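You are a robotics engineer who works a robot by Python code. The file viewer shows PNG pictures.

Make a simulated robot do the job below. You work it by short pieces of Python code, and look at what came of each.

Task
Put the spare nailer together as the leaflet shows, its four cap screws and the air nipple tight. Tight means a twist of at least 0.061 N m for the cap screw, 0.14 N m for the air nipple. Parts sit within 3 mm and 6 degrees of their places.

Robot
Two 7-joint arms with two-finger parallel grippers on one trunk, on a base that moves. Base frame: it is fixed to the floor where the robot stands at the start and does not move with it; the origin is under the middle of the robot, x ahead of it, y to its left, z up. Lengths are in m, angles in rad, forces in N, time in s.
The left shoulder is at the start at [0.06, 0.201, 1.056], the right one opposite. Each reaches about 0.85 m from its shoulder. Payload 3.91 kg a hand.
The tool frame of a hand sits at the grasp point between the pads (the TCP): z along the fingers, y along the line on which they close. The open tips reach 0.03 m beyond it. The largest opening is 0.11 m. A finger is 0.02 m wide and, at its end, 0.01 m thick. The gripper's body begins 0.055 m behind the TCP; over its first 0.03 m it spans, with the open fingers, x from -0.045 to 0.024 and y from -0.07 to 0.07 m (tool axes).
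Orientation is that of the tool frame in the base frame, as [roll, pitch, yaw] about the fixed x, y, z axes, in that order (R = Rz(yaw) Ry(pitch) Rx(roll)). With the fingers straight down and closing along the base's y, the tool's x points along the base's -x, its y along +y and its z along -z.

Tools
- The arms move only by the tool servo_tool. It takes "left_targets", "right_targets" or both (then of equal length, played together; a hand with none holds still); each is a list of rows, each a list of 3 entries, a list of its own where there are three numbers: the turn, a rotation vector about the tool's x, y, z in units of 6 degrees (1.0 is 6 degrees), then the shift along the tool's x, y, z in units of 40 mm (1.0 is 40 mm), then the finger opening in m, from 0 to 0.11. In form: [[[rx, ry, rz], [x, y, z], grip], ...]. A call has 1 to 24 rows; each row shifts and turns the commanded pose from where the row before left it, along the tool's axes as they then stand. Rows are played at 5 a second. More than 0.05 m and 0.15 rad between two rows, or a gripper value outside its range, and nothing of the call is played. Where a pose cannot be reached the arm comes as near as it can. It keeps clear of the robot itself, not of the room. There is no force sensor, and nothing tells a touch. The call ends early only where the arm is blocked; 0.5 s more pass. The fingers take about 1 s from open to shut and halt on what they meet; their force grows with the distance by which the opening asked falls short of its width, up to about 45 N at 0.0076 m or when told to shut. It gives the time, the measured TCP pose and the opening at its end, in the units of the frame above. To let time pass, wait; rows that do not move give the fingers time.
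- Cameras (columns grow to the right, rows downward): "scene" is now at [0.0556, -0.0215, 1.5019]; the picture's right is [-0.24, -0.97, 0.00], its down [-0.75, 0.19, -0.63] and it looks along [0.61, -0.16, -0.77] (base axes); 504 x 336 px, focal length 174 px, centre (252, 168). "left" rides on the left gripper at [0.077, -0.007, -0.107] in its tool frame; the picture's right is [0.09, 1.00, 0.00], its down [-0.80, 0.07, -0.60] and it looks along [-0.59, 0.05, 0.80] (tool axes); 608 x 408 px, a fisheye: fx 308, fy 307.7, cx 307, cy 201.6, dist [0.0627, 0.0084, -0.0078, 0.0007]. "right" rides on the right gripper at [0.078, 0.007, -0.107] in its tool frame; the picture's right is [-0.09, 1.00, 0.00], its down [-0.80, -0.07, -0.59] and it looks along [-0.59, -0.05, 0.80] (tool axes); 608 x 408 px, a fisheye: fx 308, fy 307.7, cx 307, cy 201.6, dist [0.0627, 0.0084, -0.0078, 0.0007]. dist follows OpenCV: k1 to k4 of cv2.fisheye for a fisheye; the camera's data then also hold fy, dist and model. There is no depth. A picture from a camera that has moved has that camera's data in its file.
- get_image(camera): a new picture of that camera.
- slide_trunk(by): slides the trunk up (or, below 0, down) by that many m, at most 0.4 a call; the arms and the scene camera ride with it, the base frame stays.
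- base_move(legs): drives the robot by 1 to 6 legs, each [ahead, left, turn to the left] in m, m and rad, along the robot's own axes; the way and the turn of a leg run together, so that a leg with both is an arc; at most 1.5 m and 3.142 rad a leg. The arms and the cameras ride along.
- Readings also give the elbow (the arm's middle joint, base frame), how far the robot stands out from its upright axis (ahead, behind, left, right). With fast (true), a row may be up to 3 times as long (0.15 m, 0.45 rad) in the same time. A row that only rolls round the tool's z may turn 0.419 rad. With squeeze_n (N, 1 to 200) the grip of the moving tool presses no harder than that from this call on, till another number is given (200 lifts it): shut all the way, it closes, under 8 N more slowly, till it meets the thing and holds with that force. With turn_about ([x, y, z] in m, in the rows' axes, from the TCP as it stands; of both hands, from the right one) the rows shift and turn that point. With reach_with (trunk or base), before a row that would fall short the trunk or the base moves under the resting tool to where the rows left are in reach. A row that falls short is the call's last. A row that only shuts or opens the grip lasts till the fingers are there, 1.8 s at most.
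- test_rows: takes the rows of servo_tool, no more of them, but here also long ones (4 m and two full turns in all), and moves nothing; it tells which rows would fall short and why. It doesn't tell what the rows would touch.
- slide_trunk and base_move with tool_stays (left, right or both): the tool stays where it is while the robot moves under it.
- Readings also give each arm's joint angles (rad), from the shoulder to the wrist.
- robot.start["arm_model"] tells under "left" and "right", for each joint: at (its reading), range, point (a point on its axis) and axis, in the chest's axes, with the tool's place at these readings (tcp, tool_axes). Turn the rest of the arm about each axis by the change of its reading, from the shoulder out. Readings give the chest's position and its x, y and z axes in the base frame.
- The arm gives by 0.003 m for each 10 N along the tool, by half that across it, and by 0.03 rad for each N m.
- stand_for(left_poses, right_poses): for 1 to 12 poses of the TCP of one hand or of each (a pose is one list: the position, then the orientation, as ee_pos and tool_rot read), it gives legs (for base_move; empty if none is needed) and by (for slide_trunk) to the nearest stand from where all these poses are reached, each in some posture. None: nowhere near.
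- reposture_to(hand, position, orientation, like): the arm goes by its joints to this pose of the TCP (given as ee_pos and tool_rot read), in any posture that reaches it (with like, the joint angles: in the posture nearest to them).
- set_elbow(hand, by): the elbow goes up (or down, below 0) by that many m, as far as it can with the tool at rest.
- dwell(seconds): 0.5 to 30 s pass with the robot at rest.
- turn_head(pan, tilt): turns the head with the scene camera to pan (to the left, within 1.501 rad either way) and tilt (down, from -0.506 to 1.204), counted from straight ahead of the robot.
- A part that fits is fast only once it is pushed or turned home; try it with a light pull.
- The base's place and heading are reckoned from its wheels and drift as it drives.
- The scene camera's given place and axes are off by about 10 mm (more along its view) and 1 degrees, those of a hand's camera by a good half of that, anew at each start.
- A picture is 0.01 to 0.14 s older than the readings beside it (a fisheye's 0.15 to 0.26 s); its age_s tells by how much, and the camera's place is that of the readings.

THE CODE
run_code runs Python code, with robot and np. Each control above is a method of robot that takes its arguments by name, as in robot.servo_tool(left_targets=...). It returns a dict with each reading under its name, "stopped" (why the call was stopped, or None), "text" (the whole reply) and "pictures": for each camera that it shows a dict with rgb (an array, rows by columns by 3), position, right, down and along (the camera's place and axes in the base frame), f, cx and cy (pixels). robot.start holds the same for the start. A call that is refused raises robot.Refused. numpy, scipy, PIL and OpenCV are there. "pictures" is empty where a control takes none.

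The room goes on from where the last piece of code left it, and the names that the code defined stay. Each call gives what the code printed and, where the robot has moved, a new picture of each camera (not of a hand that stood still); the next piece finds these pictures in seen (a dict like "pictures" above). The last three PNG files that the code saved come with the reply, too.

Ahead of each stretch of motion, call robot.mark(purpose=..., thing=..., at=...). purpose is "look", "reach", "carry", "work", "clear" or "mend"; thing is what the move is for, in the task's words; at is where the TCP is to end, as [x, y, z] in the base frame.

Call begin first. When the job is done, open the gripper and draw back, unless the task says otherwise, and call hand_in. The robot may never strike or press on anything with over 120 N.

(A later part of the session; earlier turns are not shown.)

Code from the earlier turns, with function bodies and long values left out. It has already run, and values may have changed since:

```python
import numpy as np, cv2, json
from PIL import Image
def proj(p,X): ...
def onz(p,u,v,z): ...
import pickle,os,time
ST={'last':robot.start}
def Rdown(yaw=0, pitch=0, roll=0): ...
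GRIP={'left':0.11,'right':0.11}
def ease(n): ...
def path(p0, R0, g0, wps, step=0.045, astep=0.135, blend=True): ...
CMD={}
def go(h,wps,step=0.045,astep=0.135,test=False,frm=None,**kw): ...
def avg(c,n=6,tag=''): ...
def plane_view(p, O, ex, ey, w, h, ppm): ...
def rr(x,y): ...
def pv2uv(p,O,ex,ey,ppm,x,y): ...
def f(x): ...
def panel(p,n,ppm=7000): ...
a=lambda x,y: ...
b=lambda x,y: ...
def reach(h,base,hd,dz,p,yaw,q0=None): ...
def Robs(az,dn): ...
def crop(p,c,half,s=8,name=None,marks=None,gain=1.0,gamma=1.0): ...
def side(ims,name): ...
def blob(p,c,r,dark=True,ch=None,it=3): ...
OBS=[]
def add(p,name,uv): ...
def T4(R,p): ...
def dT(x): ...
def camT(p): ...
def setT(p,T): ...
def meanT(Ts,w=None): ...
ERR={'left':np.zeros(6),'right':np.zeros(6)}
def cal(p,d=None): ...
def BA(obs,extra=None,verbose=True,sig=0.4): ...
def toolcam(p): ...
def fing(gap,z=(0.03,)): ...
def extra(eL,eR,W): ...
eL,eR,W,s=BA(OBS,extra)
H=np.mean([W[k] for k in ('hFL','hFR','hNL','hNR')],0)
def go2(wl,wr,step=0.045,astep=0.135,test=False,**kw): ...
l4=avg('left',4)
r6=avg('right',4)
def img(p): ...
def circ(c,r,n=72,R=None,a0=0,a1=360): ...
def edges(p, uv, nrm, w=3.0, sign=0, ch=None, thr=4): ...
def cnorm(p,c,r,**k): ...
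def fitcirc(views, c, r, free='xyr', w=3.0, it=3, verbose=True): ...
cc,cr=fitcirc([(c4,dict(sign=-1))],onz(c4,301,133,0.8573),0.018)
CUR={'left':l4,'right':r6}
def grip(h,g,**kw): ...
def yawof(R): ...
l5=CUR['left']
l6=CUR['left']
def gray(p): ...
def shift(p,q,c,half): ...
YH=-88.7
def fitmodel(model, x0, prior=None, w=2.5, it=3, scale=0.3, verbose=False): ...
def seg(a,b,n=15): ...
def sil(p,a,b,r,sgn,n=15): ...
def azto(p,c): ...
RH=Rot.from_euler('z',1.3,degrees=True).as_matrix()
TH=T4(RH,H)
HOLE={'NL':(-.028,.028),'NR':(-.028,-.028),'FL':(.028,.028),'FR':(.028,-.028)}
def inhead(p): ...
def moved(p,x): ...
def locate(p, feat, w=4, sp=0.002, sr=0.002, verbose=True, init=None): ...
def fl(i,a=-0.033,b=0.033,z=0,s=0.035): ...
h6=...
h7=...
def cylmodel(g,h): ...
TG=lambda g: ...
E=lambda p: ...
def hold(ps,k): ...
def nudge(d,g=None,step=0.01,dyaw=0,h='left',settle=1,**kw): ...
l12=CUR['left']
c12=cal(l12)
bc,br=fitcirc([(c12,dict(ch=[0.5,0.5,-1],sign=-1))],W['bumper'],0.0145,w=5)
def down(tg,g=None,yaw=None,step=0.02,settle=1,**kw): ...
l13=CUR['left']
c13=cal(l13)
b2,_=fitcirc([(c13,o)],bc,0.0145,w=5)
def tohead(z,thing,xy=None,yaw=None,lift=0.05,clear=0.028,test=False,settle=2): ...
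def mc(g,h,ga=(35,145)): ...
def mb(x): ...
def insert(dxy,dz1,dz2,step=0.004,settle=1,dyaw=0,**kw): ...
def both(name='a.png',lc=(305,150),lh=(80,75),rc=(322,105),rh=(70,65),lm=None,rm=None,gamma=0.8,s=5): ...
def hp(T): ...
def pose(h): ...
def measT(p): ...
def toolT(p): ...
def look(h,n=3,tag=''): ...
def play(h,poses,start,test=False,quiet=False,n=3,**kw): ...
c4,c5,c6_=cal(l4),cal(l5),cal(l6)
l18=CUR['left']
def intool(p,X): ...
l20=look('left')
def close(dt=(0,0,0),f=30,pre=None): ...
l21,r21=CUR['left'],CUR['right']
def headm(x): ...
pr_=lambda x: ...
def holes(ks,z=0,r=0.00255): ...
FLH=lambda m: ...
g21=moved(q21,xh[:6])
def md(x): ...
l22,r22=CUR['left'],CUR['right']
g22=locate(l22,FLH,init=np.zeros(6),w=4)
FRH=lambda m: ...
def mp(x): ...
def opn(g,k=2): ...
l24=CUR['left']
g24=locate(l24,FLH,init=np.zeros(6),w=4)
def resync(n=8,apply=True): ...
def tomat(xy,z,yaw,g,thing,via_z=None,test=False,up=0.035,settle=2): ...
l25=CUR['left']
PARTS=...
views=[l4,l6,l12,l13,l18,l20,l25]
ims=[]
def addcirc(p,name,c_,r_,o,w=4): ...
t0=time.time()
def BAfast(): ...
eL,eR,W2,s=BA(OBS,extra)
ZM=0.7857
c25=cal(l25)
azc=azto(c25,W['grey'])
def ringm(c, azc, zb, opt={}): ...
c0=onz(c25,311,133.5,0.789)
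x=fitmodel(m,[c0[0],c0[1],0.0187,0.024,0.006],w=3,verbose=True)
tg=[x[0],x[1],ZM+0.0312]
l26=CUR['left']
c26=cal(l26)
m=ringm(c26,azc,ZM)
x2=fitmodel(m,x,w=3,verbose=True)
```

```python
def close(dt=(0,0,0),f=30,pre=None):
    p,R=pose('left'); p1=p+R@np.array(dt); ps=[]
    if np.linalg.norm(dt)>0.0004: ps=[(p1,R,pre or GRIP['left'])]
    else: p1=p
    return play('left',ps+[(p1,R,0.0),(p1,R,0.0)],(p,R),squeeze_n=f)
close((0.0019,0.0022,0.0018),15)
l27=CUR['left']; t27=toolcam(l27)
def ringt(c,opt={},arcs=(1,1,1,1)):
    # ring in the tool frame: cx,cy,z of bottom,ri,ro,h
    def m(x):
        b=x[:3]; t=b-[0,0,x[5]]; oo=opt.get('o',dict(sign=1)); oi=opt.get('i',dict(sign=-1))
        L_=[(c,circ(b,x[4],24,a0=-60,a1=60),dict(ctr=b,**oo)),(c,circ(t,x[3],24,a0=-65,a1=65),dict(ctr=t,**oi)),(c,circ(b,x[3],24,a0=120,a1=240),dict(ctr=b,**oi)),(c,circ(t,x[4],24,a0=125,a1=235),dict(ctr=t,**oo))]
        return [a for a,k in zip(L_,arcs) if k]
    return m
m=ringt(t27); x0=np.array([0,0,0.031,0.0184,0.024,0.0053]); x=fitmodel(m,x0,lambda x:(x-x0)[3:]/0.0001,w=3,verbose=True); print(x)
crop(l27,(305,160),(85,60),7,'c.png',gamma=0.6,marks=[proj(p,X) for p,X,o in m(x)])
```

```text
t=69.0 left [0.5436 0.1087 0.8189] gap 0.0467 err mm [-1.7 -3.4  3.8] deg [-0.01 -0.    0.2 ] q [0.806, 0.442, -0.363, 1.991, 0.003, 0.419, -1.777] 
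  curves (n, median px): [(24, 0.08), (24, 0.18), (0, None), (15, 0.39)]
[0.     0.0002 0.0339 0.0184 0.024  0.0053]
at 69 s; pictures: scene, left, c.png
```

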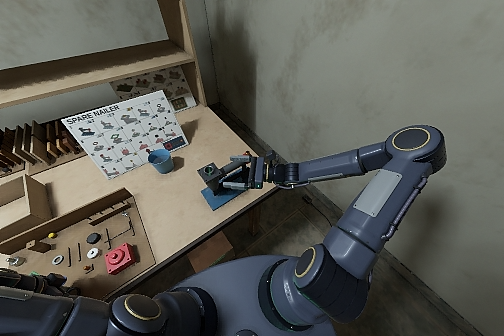

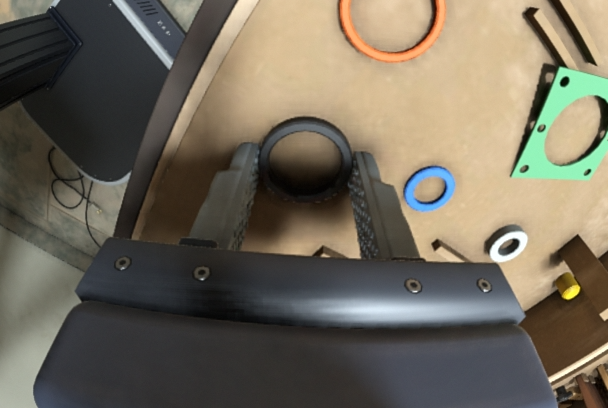

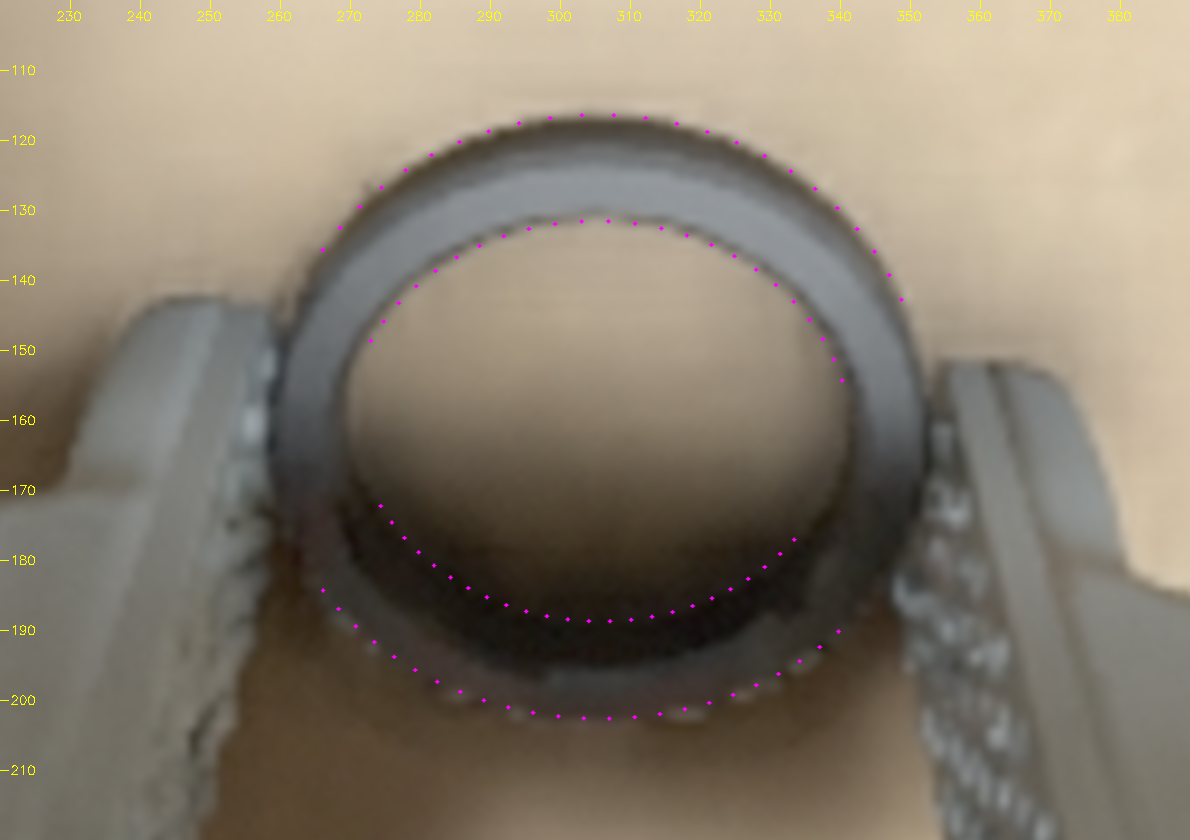

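```python
def tohead(z,thing,xy=None,yaw=None,lift=0.05,clear=0.028,test=False,settle=2):
    p,R=pose('left'); xy=HX if xy is None else np.array(xy)[:2]; yaw=YH if yaw is None else yaw; y0=yawof(R); g=GRIP['left']
    tg=np.r_[xy,z]; d=xy-p[:2]; Ld=np.linalg.norm(d); d/=Ld
    wps=[(p+[0,0,lift],R,g,0.025),(np.r_[p[:2]+d*0.06,p[2]+lift+0.05],Rdown(y0+0.12*(yaw-y0)),g),(np.r_[xy-d*0.12,z+clear+0.005],Rdown(y0+0.9*(yaw-y0)),g),(np.r_[xy-d*0.008,z+clear-0.004],Rdown(yaw),g,0.035),(tg,Rdown(yaw),g,0.012)]
    if test: return go('left',wps,test=True)
    robot.mark(purpose='carry',thing=thing,at=[float(v) for v in tg])
    return play('left',hold(path(p,R,g,wps),settle),(p,R))
HX=(TH@[0.0008,0.0008,0,1])[:2]
tohead(1.0135,'grey ring (step 5)'); look('right')
l28,r28=CUR['left'],CUR['right']
g28=locate(l28,FLH,init=np.zeros(6),w=4); h28=locate(r28,FRH,init=h7['dx']); print('tool',TG(g28)[:3,3]*1e3,'cmd',hp(l28['C']))
both('a.png',lh=(65,60),s=7,rh=(55,45),rc=(322,112),lc=(305,150),gamma=0.6)
```

```text
t=73.9 left [ 0.6075 -0.4437  1.0137] gap 0.0467 err mm [0.9 0.2 0.2] deg [-0.21  0.06  0.05] q [-0.389, 0.679, 0.136, 1.475, -0.419, 1.197, -0.466] 
  curves (n, median px): [(21, 0.07), (24, 0.24), (15, 0.17), (15, 0.12)]
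  camera shift mm [ 0.04 -0.88  0.2 ] deg [-0.01 -0.01 -0.01]
  curves (n, median px): [(23, 0.13), (24, 0.08), (22, 0.34), (15, 0.15)]
  camera shift mm [-1.18 -3.74 -0.32] deg [ 0.03  0.03 -0.07]
tool [ 1.395   0.0129 51.075 ] cmd [ 0.8     0.8    50.7731]
at 74 s; pictures: scene, left, a.png
```

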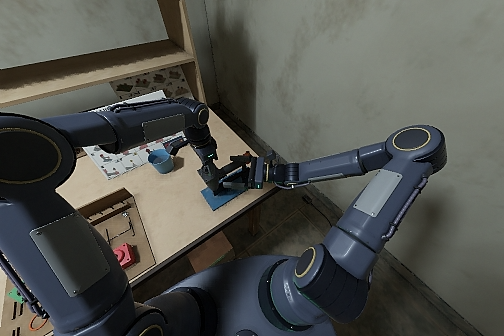

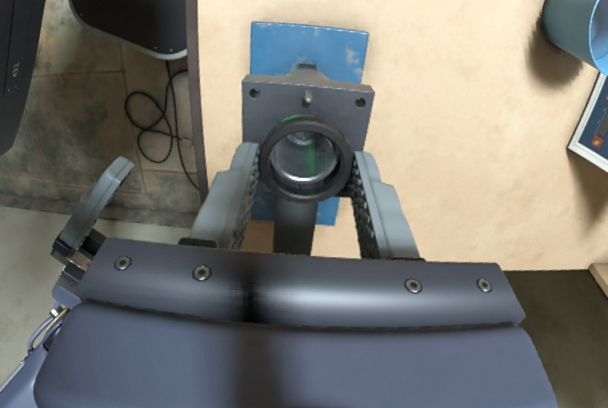

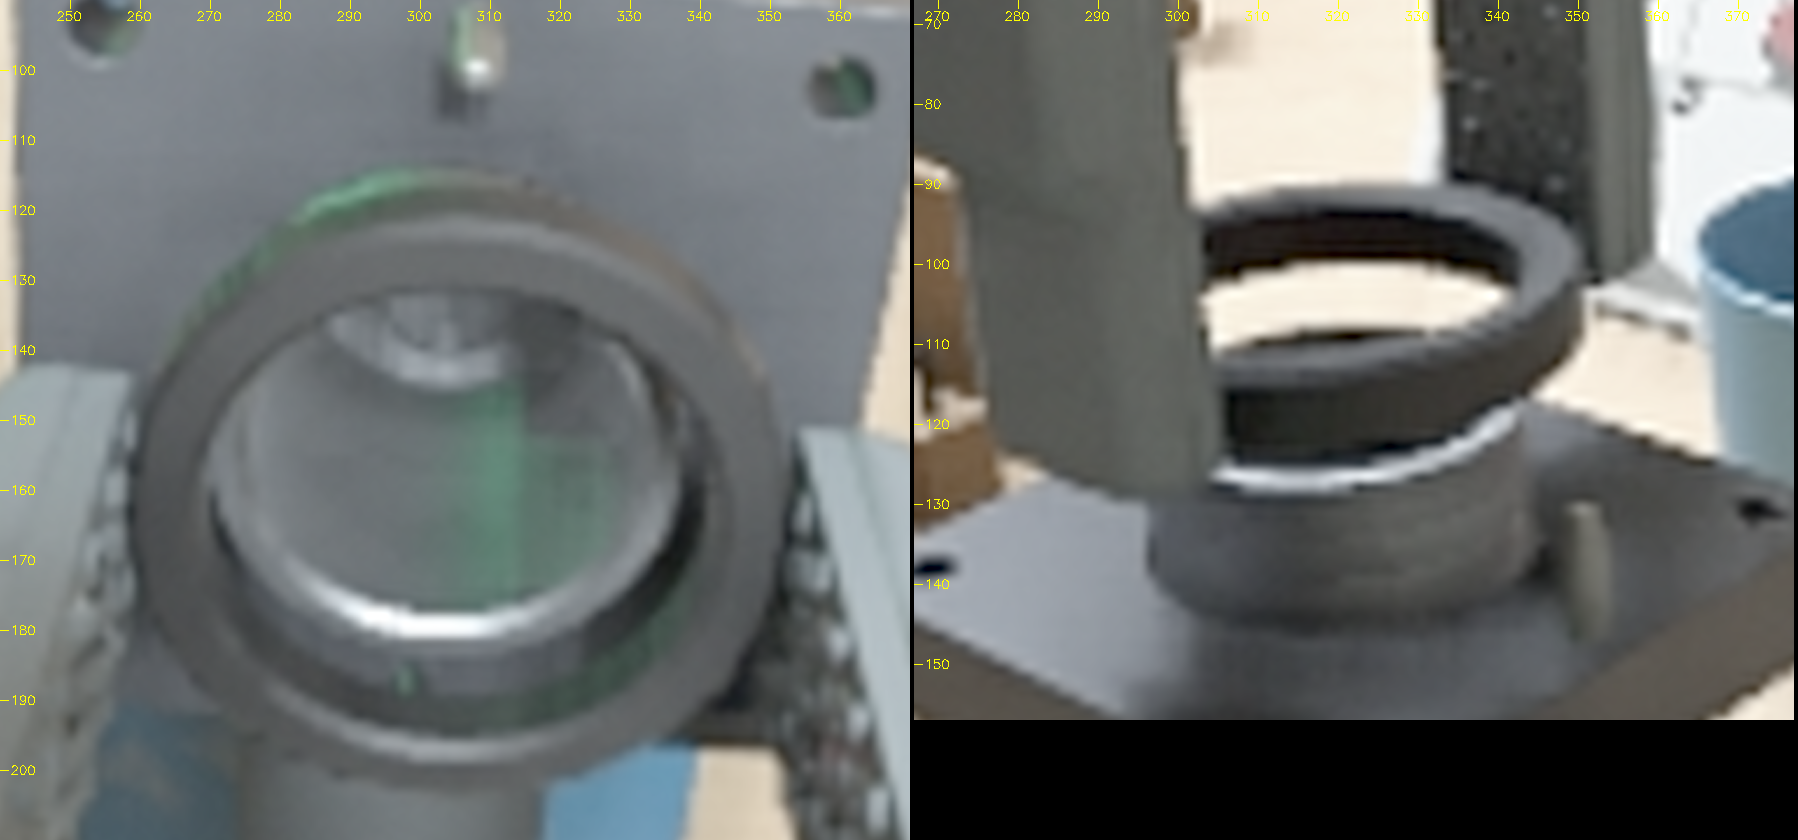

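```python
def ring2(g,h):
    def m(x):
        b=x[:3]; t=b+[0,0,x[5]]; ri,ro=x[3],x[4]
        return [(g,circ(t,ri,24,a0=30,a1=150),dict(ctr=t)),(g,circ(t,ri,24,a0=215,a1=325),dict(ctr=t,sign=1)),(g,circ(t-[0,0,.001],ro,24,a0=200,a1=250),dict(ctr=t)),(g,circ(b+[0,0,.001],ro,24,a0=30,a1=150),dict(ctr=b,wt=0.5)),
                (h,circ(b,ri,20,a0=-5,a1=75),dict(ctr=b,sign=-1)),(h,circ(t,ri,20,a0=-20,a1=75),dict(ctr=t,sign=1)),(h,circ(t,ri,20,a0=235,a1=300),dict(ctr=t,sign=-1)),(h,circ(t,ro-0.001,12,a0=35,a1=70),dict(ctr=t,sign=1)),(h,sil(h,b+[0,0,.001],t-[0,0,.001],ro,-1,5),dict(ctr=t))]
    return m
def cyl2(g,h):
    def m(x):
        t=x[:3]
        return [(g,circ(t,0.0179,24,a0=200,a1=340),dict(ctr=t,sign=-1)),(g,circ(t,0.0153,24,a0=215,a1=325),dict(ctr=t,sign=1)),(h,circ(t,0.0179,20,a0=205,a1=295),dict(ctr=t,sign=-1)),(h,circ(t,0.0153,20,a0=205,a1=295),dict(ctr=t,sign=1)),(h,sil(h,t-[0,0,0.004],t-[0,0,0.012],0.018,1,8),dict(ctr=t)),(h,sil(h,t-[0,0,0.002],t-[0,0,0.012],0.018,-1,8),dict(ctr=t))]
    return m
m=ring2(g28,h28); x=fitmodel(m,[0.0014,0,0.019,0.0184,0.0238,0.006],w=2.5,verbose=True); print('ring',x*1e3)
m2=cyl2(g28,h28); xc=fitmodel(m2,[0.0005,0.0004,0.014],w=2,verbose=True); print('cyl',xc*1e3)
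both('b.png',lh=(65,60),s=7,rh=(55,45),rc=(322,112),lc=(305,150),gamma=0.6,lm=[proj(p,X) for p,X,o in m(x)+m2(xc) if p is g28],rm=[proj(p,X) for p,X,o in m(x)+m2(xc) if p is h28])
```

```text
curves (n, median px): [(19, 0.22), (24, 0.14), (18, 0.22), (21, 0.41), (20, 0.09), (7, 0.21), (13, 0.27), (12, 0.34), (0, None)]
ring [ 1.2851  1.42   19.6546 18.2251 23.939   6.3992]
  curves (n, median px): [(23, 0.92), (24, 0.28), (20, 0.15), (20, 0.43), (5, 0.12), (6, 0.78)]
cyl [ 0.8619  1.3695 13.4284]
at 74 s; pictures: b.png
```

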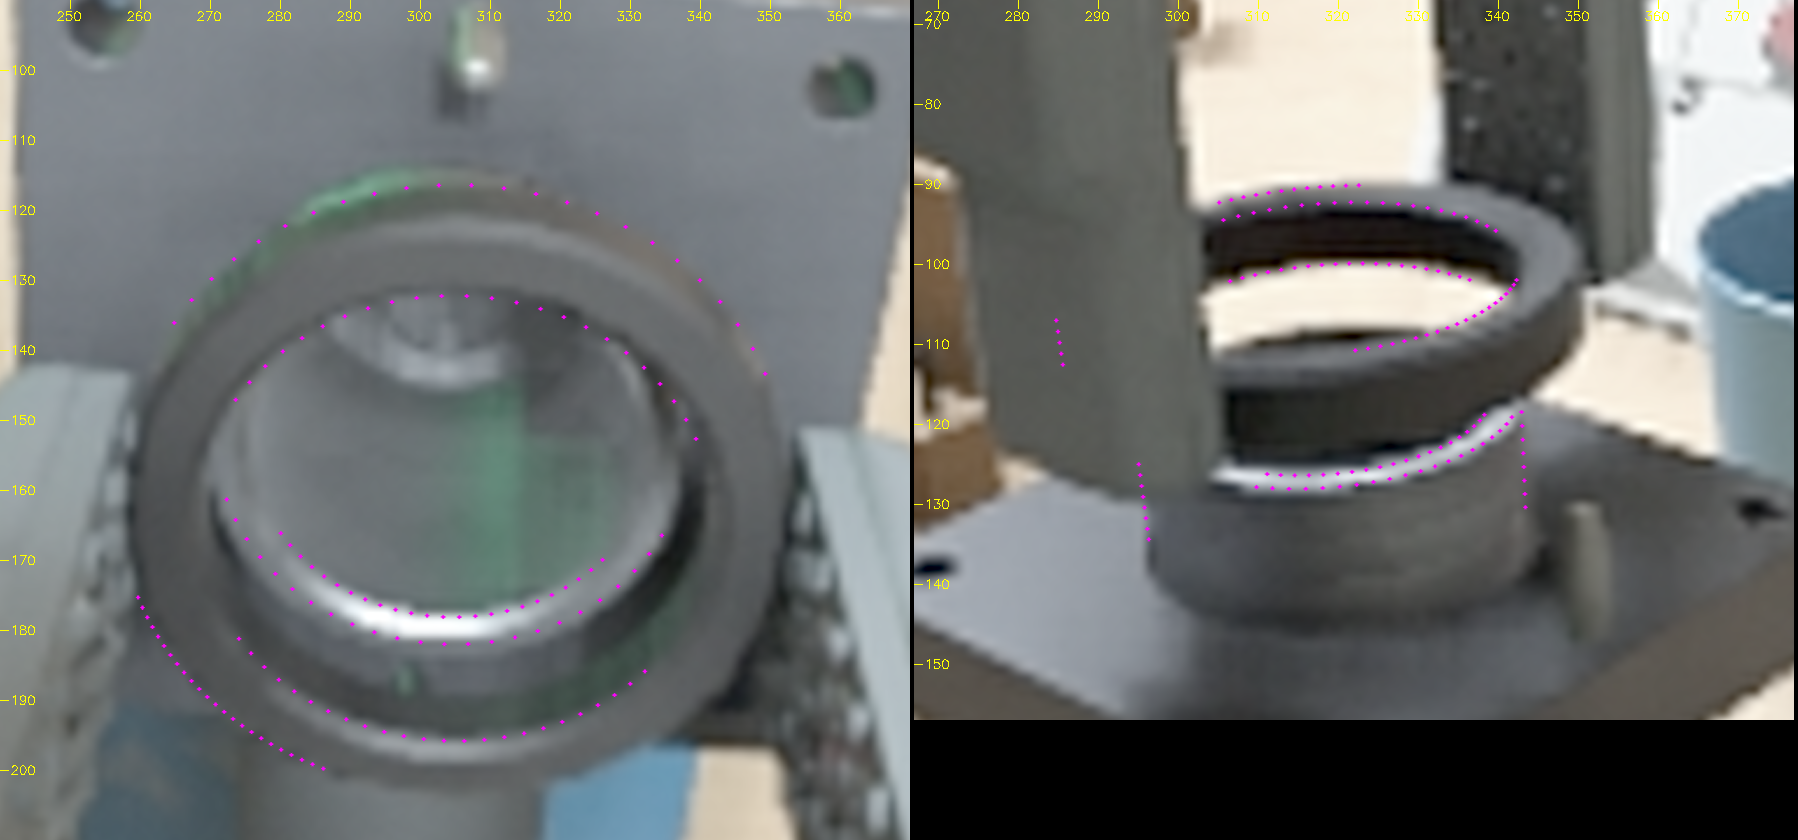

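```python
robot.mark(purpose='carry',thing='grey ring over the cylinder (step 5)',at=[H[0],H[1],0.995])
def slide(d,step=0.003,settle=2,**kw):
    p,R=pose('left'); g=GRIP['left']; d=np.array(d,float)
    a=p+RH@np.r_[d[:2],min(0,max(d[2],-0.002))]; b=p+RH@d
    ps=[(a,R,g)]+(path(a,R,g,[(b,R,g)],step) if np.linalg.norm(b-a)>1e-5 else [])
    r=play('left',hold(ps,settle),(p,R),**kw); look('right'); return r
def where(feat=None,w=4,init=None):
    g=locate(CUR['left'],feat or FLH,init=np.zeros(6) if init is None else init,w=w,verbose=False); print('tool',np.round(TG(g)[:3,3]*1e3,2),'cmd',np.round(hp(CUR['left']['C']),2),'yaw',round(yawof(TG(g)[:3,:3]),2)); return g
slide([-0.0004,-0.0004,-0.0095]); g=where()
both('a.png',lh=(65,60),s=6,rh=(55,45),rc=(322,118),lc=(305,155),gamma=0.6)
```

```text
t=75.4 left [ 0.6063 -0.4442  1.0047] gap 0.0467 err mm [0.1 0.1 0.7] deg [-0.17  0.01  0.12] q [-0.386, 0.691, 0.133, 1.489, -0.422, 1.173, -0.461] 
tool [ 0.79 -0.58 41.26] cmd [ 0.4   0.4  41.27] yaw -89.95
at 75 s; pictures: scene, left, a.png
```

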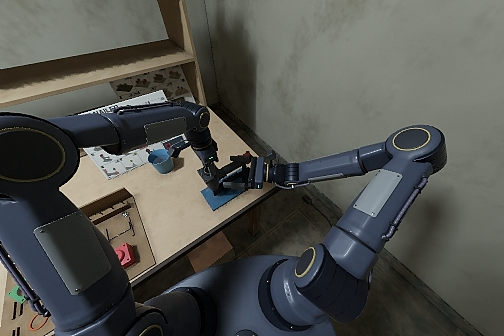

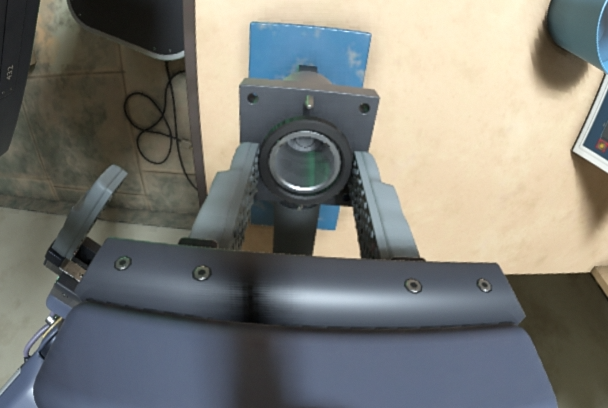

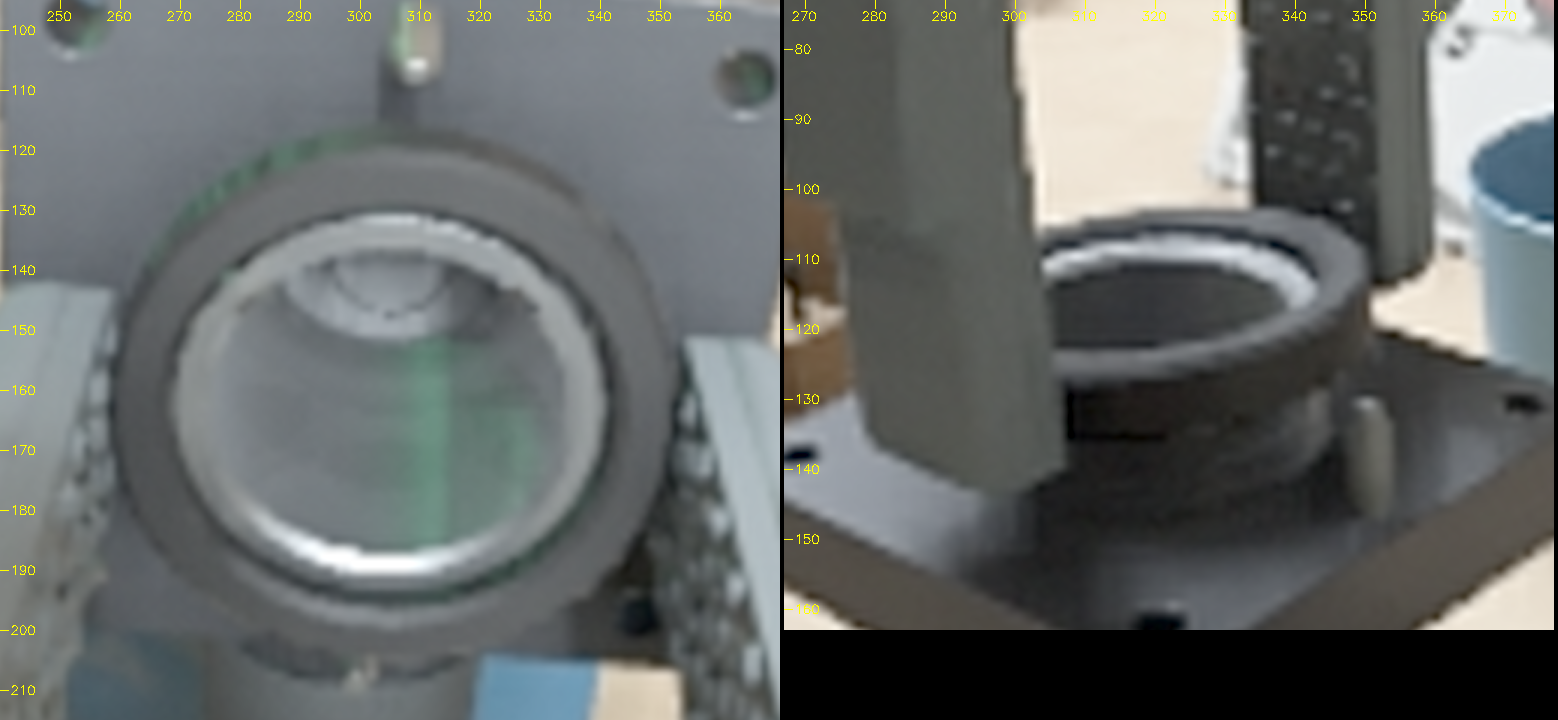

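```python
slide([0,0,-0.0108],step=0.004,settle=1); g=where()
robot.mark(purpose='clear',thing='grey ring (step 5)',at=[float(v) for v in CMD['left'][0]])
opn(0.058); look('right')
both('b.png',lh=(65,60),s=6,rh=(55,45),rc=(322,125),lc=(305,160),gamma=0.6)
```

```text
t=76.7 left [ 0.607  -0.445   0.9952] gap 0.0467 err mm [ 0.7 -0.7  2. ] deg [-0.21 -0.07  0.11] q [-0.382, 0.703, 0.129, 1.499, -0.429, 1.147, -0.457] 
tool [ 1.15 -0.54 32.45] cmd [ 0.4   0.4  30.47] yaw -89.96
t=77.5 left [ 0.6079 -0.4435  0.9945] gap 0.0575 err mm [1.7 0.8 1.3] deg [-0.14 -0.02  0.11] q [-0.38, 0.703, 0.129, 1.497, -0.429, 1.15, -0.459]
at 78 s; pictures: scene, left, b.png
```

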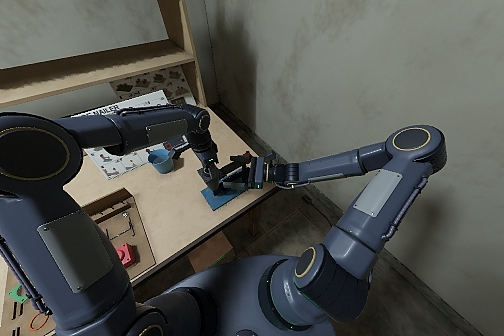

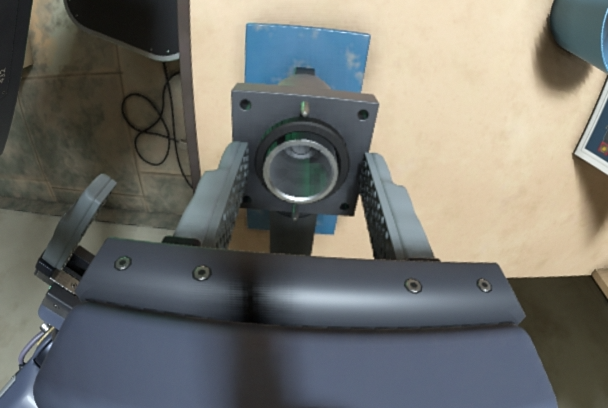

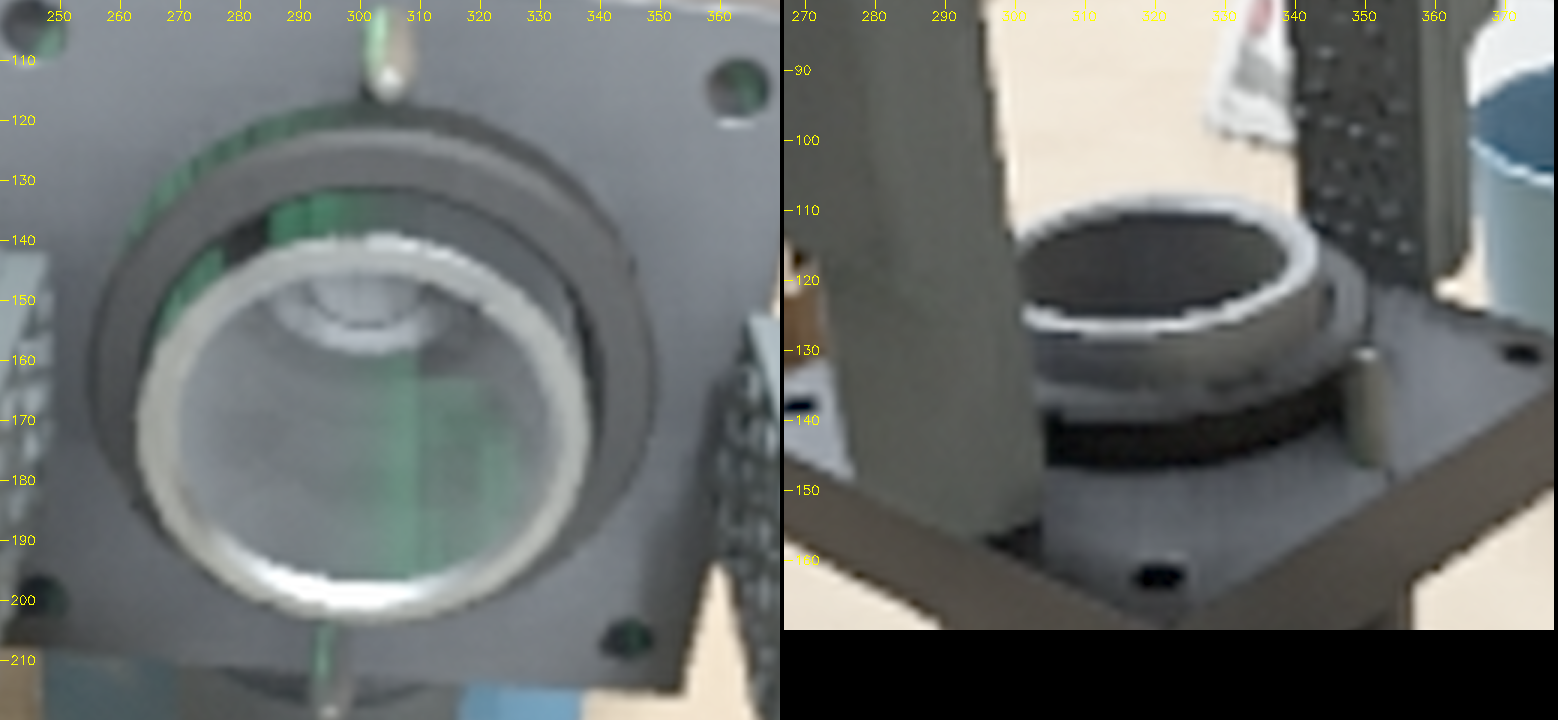

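```python
tomat(W['orange'][:2]+[0.002,0.002],0.848,-45,0.064,'orange ring (step 6)')
l29=CUR['left']; c29=cal(l29); r29=look('right',4); azc=azto(c29,W['orange'])
OR=dict(o=dict(ch=[1,-0.5,-0.5],sign=-1),i=dict(ch=[1,-0.5,-0.5],sign=1))
m=ringm(c29,azc,ZM+0.001,OR); x=fitmodel(m,[W['orange'][0]+0.001,W['orange'][1]+0.001,0.018,0.023,0.003],w=4,verbose=True); print(x)
side([crop(l29,(305,135),(55,50),7,gamma=0.8,marks=[proj(p,X) for p,X,o in m(x)]),crop(r29,(322,135),(70,50),7,gamma=0.6)],'a.png')
```

```text
t=82.4 left [0.53   0.1929 0.8464] gap 0.0635 err mm [-2.   0.4 -1.6] deg [0.02 0.19 0.12] q [0.873, 0.442, -0.517, 1.801, 0.213, 0.618, -1.864] 
  curves (n, median px): [(24, 0.16), (24, 0.17), (16, 0.17), (24, 0.14)]
[ 0.5332  0.1887  0.0188  0.0232 -0.0002]
at 82 s; pictures: scene, left, a.png
```

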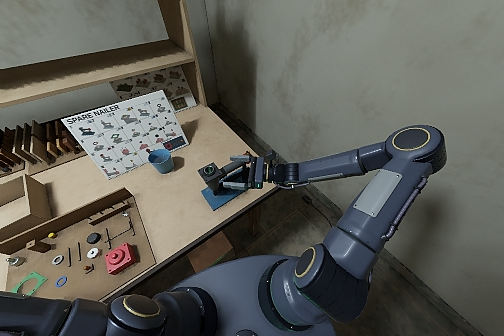

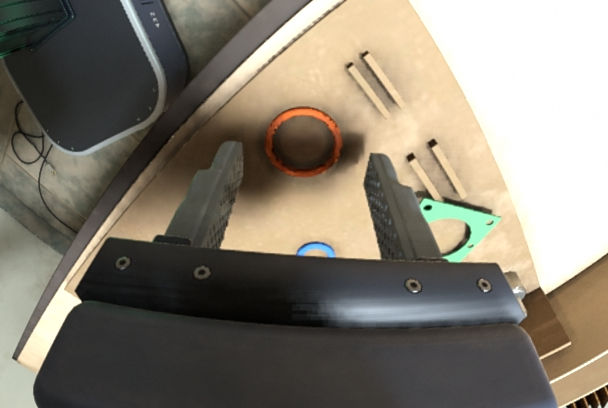

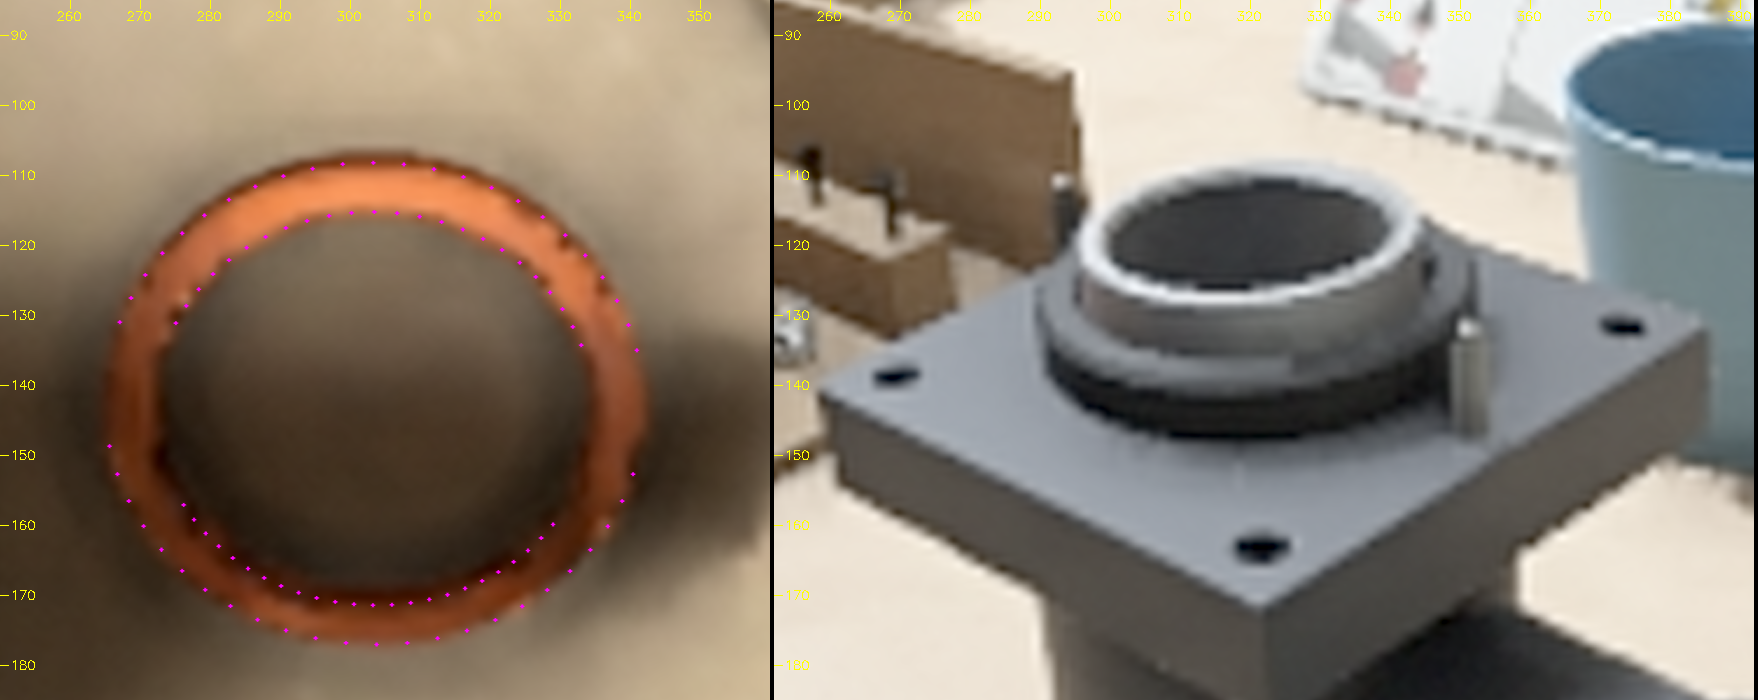

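```python
def topring(c,c0,ri,ro,OPT,w=3,free=(0,1,3,4),verbose=True):
    x0=np.r_[c0,ri,ro]
    def m(y):
        x=x0.copy(); x[list(free)]=y; t=x[:3]
        return [(c,circ(t,x[3],48),dict(ctr=t,**OPT['i'])),(c,circ(t,x[4],48),dict(ctr=t,**OPT['o']))]
    y=fitmodel(m,x0[list(free)],w=w,verbose=verbose); x=x0.copy(); x[list(free)]=y; return x
x=topring(c29,[0.5322,0.1897,ZM+0.0045],0.0186,0.023,OR); print(x)
off=measT(l29)[:3,3]-l29['C'][:3,3]
tg=[x[0]-0.4*off[0],x[1]-0.4*off[1],0.8195]
robot.mark(purpose='reach',thing='orange ring (step 6)',at=[float(v) for v in tg])
down(tg,0.056,-45,step=0.015,settle=2)
l30=CUR['left']; t30=toolcam(l30)
xt=topring(t30,[0,0,0.0285],0.0186,0.023,OR,w=6); print(xt)
crop(l30,(305,160),(85,60),7,'c.png',gamma=0.7,marks=[proj(t30,circ(xt[:3],xt[3],36)),proj(t30,circ(xt[:3],xt[4],36))])
```

```text
curves (n, median px): [(46, 0.19), (48, 0.16)]
[0.5319 0.1899 0.7902 0.0185 0.0226]
t=83.3 left [0.5299 0.1883 0.8193] gap 0.0557 err mm [-2.8 -1.4 -0.2] deg [-0.2  -0.11  0.17] q [0.916, 0.503, -0.469, 1.81, 0.255, 0.55, -1.895] 
  curves (n, median px): [(39, 0.22), (48, 0.17)]
[0.0021 0.0021 0.0285 0.0182 0.0224]
at 83 s; pictures: scene, left, c.png
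```

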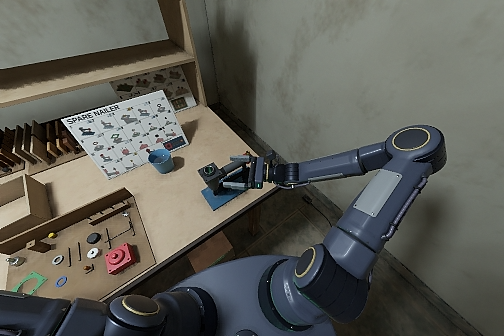

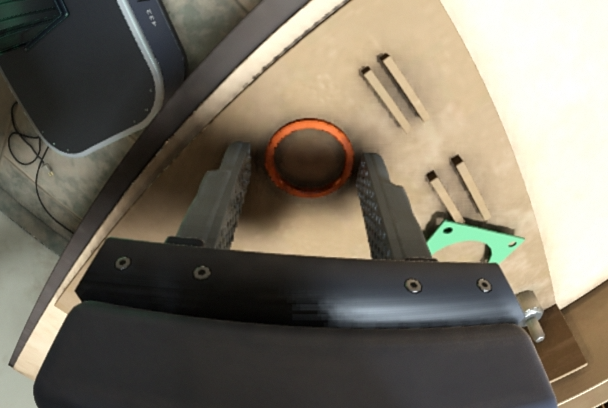

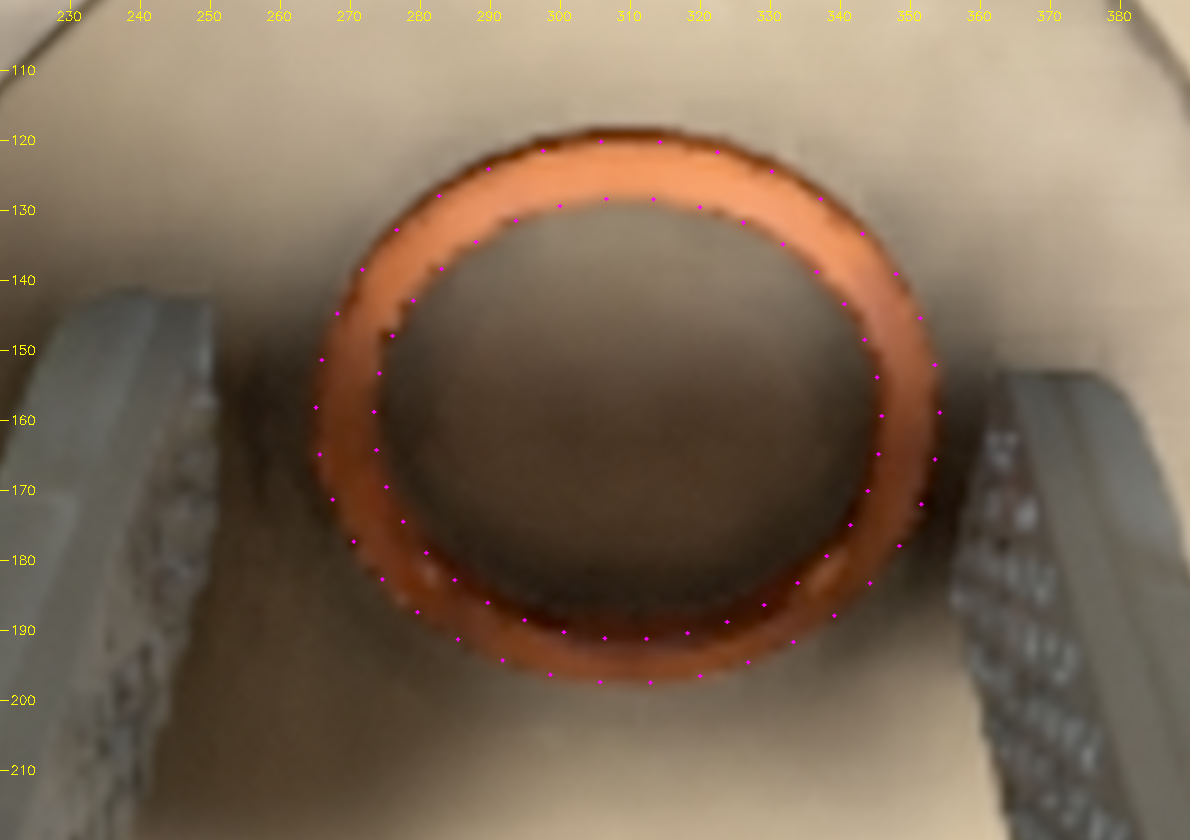

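```python
close((0.0019,0.0020,0.0006),12)
l31=CUR['left']; t31=toolcam(l31); xt=topring(t31,[0,0,0.0285],0.0182,0.0224,OR,w=4); print(xt)
if ST['last']['left_finger_gap']>0.04:
    tohead(1.0135,'orange ring (step 6)'); look('right')
    l32,r32=CUR['left'],CUR['right']
    g32=where(); h32=locate(r32,FRH,init=h7['dx'])
    both('a.png',lh=(65,60),s=7,rh=(55,45),rc=(322,112),lc=(305,150),gamma=0.7)
```

```text
t=85.0 left [0.5315 0.1908 0.8191] gap 0.0441 err mm [-1.3 -1.7  0.2] deg [ 0.08  0.01 -0.02] q [0.918, 0.508, -0.471, 1.801, 0.253, 0.552, -1.894] 
  curves (n, median px): [(36, 0.4), (48, 0.41)]
[0.0005 0.0001 0.0285 0.0184 0.0226]
t=90.5 left [ 0.6065 -0.4435  1.0135] gap 0.0441 err mm [-0.1  0.4 -0. ] deg [-0.09 -0.16  0.05] q [-0.407, 0.675, 0.11, 1.48, -0.407, 1.19, -0.476] 
tool [ 2.01  0.41 51.66] cmd [ 0.8   0.8  50.77] yaw -90.03
  curves (n, median px): [(23, 0.13), (24, 0.09), (24, 0.29), (14, 0.12)]
  camera shift mm [-1.65 -3.46 -0.69] deg [ 0.03  0.04 -0.04]
at 90 s; pictures: scene, left, a.png
```

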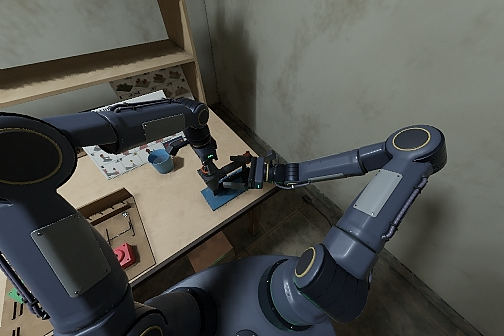

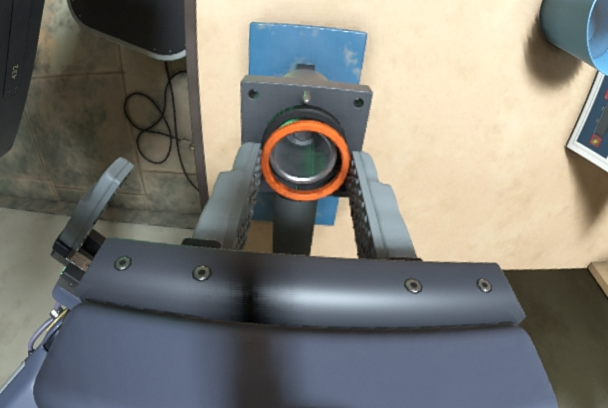

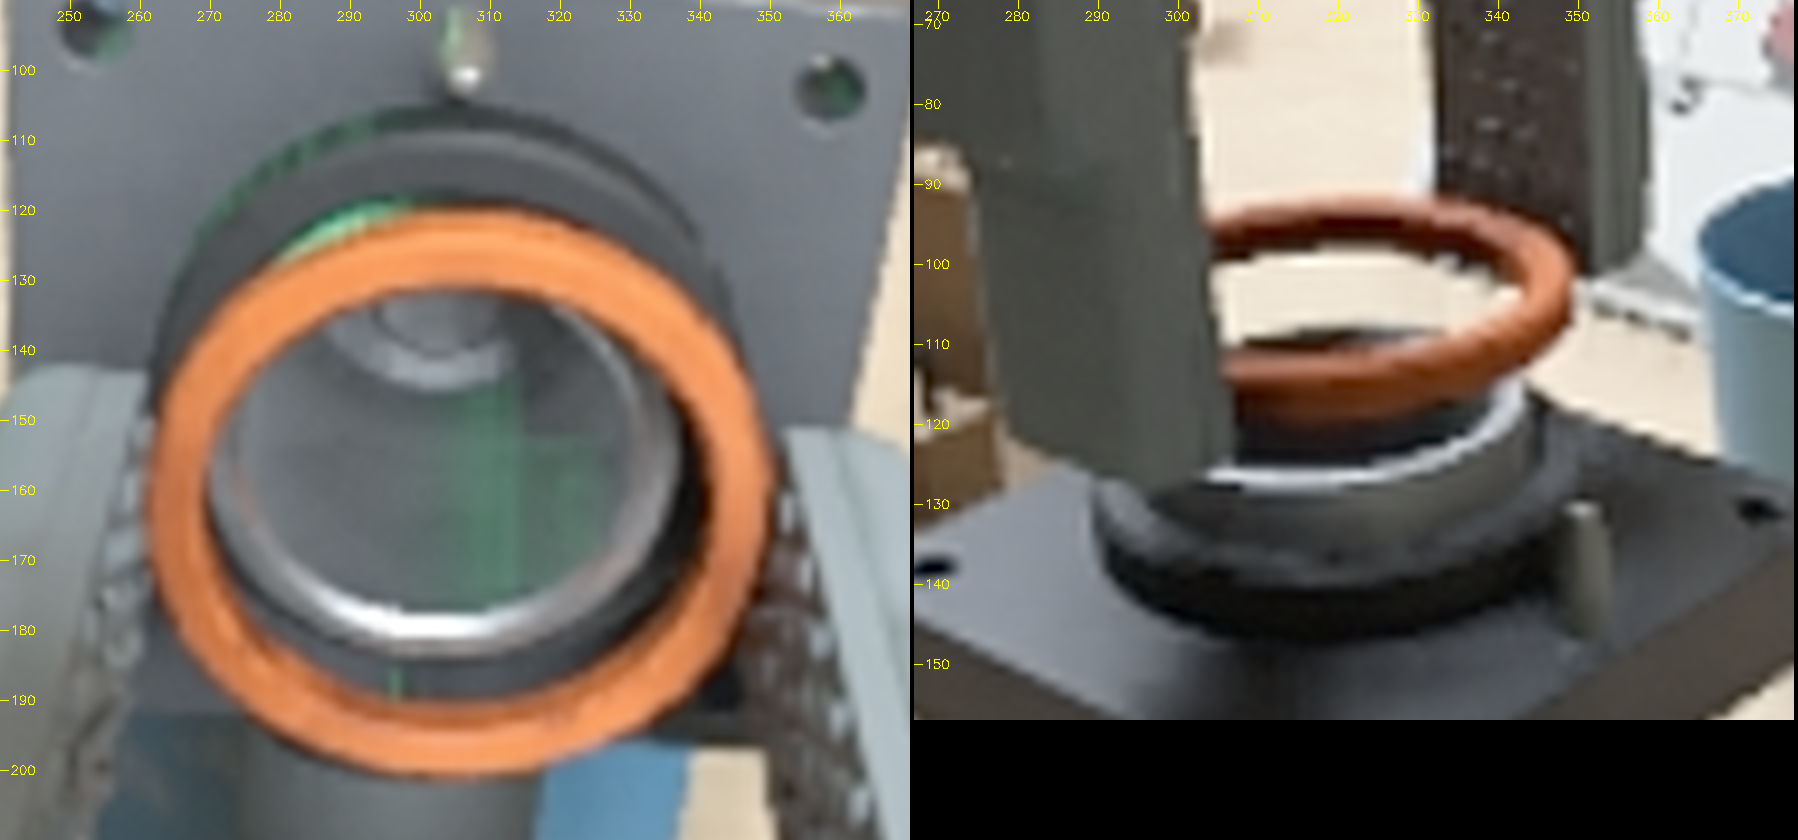

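```python
def torus(p,c,R_,r_,a0,a1,sg,n=24):
    t=np.radians(np.linspace(a0,a1,n)); e=np.stack([np.cos(t),np.sin(t),0*t],1); tg=np.stack([-np.sin(t),np.cos(t),0*t],1); X=np.array(c)+R_*e
    v=p['position']-X; nn=np.cross(tg,v); nn/=np.linalg.norm(nn,axis=1)[:,None]; nn*=np.sign((nn*e).sum(1))[:,None]
    return X+sg*r_*nn
def tor2(g,h,ch):
    def m(x):
        c=x[:3]; o=dict(ctr=c,ch=ch,sign=-1); i=dict(ctr=c,ch=ch,sign=1)
        return [(g,torus(g,c,x[3],x[4],20,160,1),o),(g,torus(g,c,x[3],x[4],0,355,-1,48),i),(g,torus(g,c,x[3],x[4],210,330,1),o),
                (h,torus(h,c,x[3],x[4],240,310,1),o),(h,torus(h,c,x[3],x[4],240,300,-1),i),(h,torus(h,c,x[3],x[4],-20,75,1),o),(h,torus(h,c,x[3],x[4],-5,75,-1),i)]
    return m
m=tor2(g32,h32,[1,-0.5,-0.5]); x=fitmodel(m,[0.002,0.001,0.0225,0.0205,0.002],w=2.5,verbose=True); print('ring',x*1e3)
m2=cyl2(g32,h32); xc=fitmodel(m2,[0.0005,0.0004,0.014],w=2,verbose=True); print('cyl',xc*1e3)
both('b.png',lh=(65,60),s=7,rh=(55,45),rc=(322,112),lc=(305,150),gamma=0.6,lm=[proj(p,X) for p,X,o in m(x)+m2(xc) if p is g32],rm=[proj(p,X) for p,X,o in m(x)+m2(xc) if p is h32])
```

```text
curves (n, median px): [(24, 0.44), (48, 0.38), (24, 0.22), (19, 0.66), (24, 0.25), (24, 0.17), (0, None)]
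ring [ 2.0989  1.6605 23.4921 20.4565  2.4336]
  curves (n, median px): [(22, 0.84), (24, 0.35), (20, 0.17), (20, 0.36), (4, 0.76), (4, 0.64)]
cyl [ 1.1233  1.3938 13.427 ]
at 90 s; pictures: b.png
```

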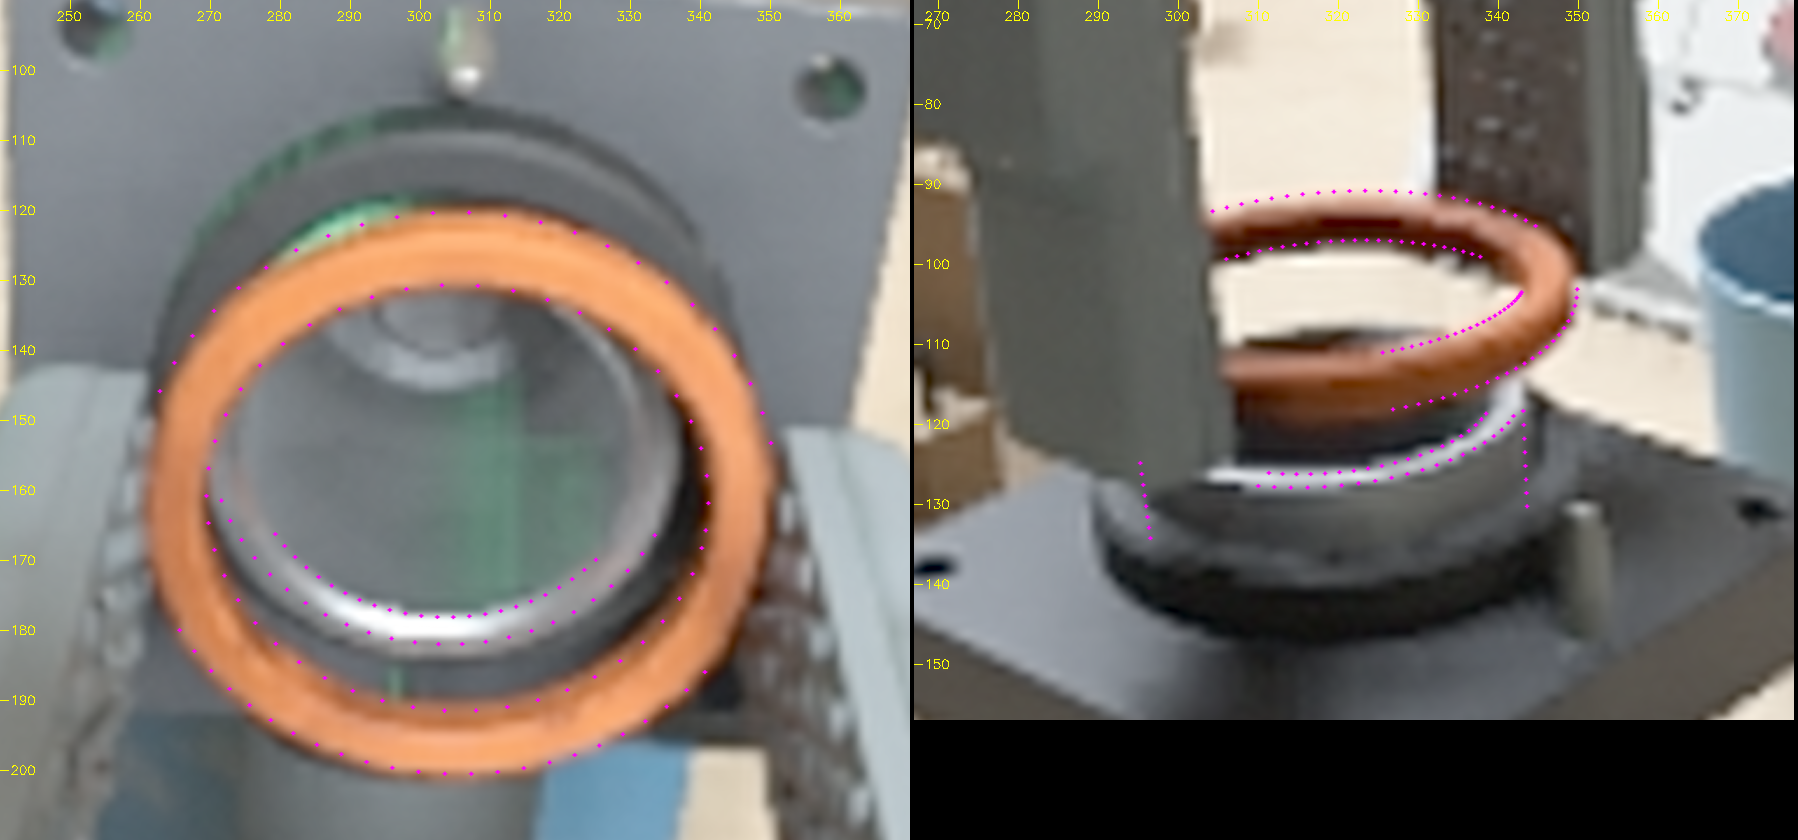

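```python
robot.mark(purpose='carry',thing='orange ring over the cylinder (step 6)',at=[H[0],H[1],1.001])
slide([-0.001,-0.0003,-0.0122]); g=where()
both('a.png',lh=(65,60),s=6,rh=(55,45),rc=(322,118),lc=(305,155),gamma=0.7)
```

```text
t=92.2 left [ 0.6059 -0.4445  1.003 ] gap 0.0441 err mm [ 0.3 -0.3  1.7] deg [-0.03 -0.16  0.04] q [-0.405, 0.688, 0.106, 1.496, -0.412, 1.161, -0.469] 
tool [ 0.49  0.27 40.32] cmd [-0.2   0.5  38.57] yaw -90.09
at 92 s; pictures: scene, left, a.png
```

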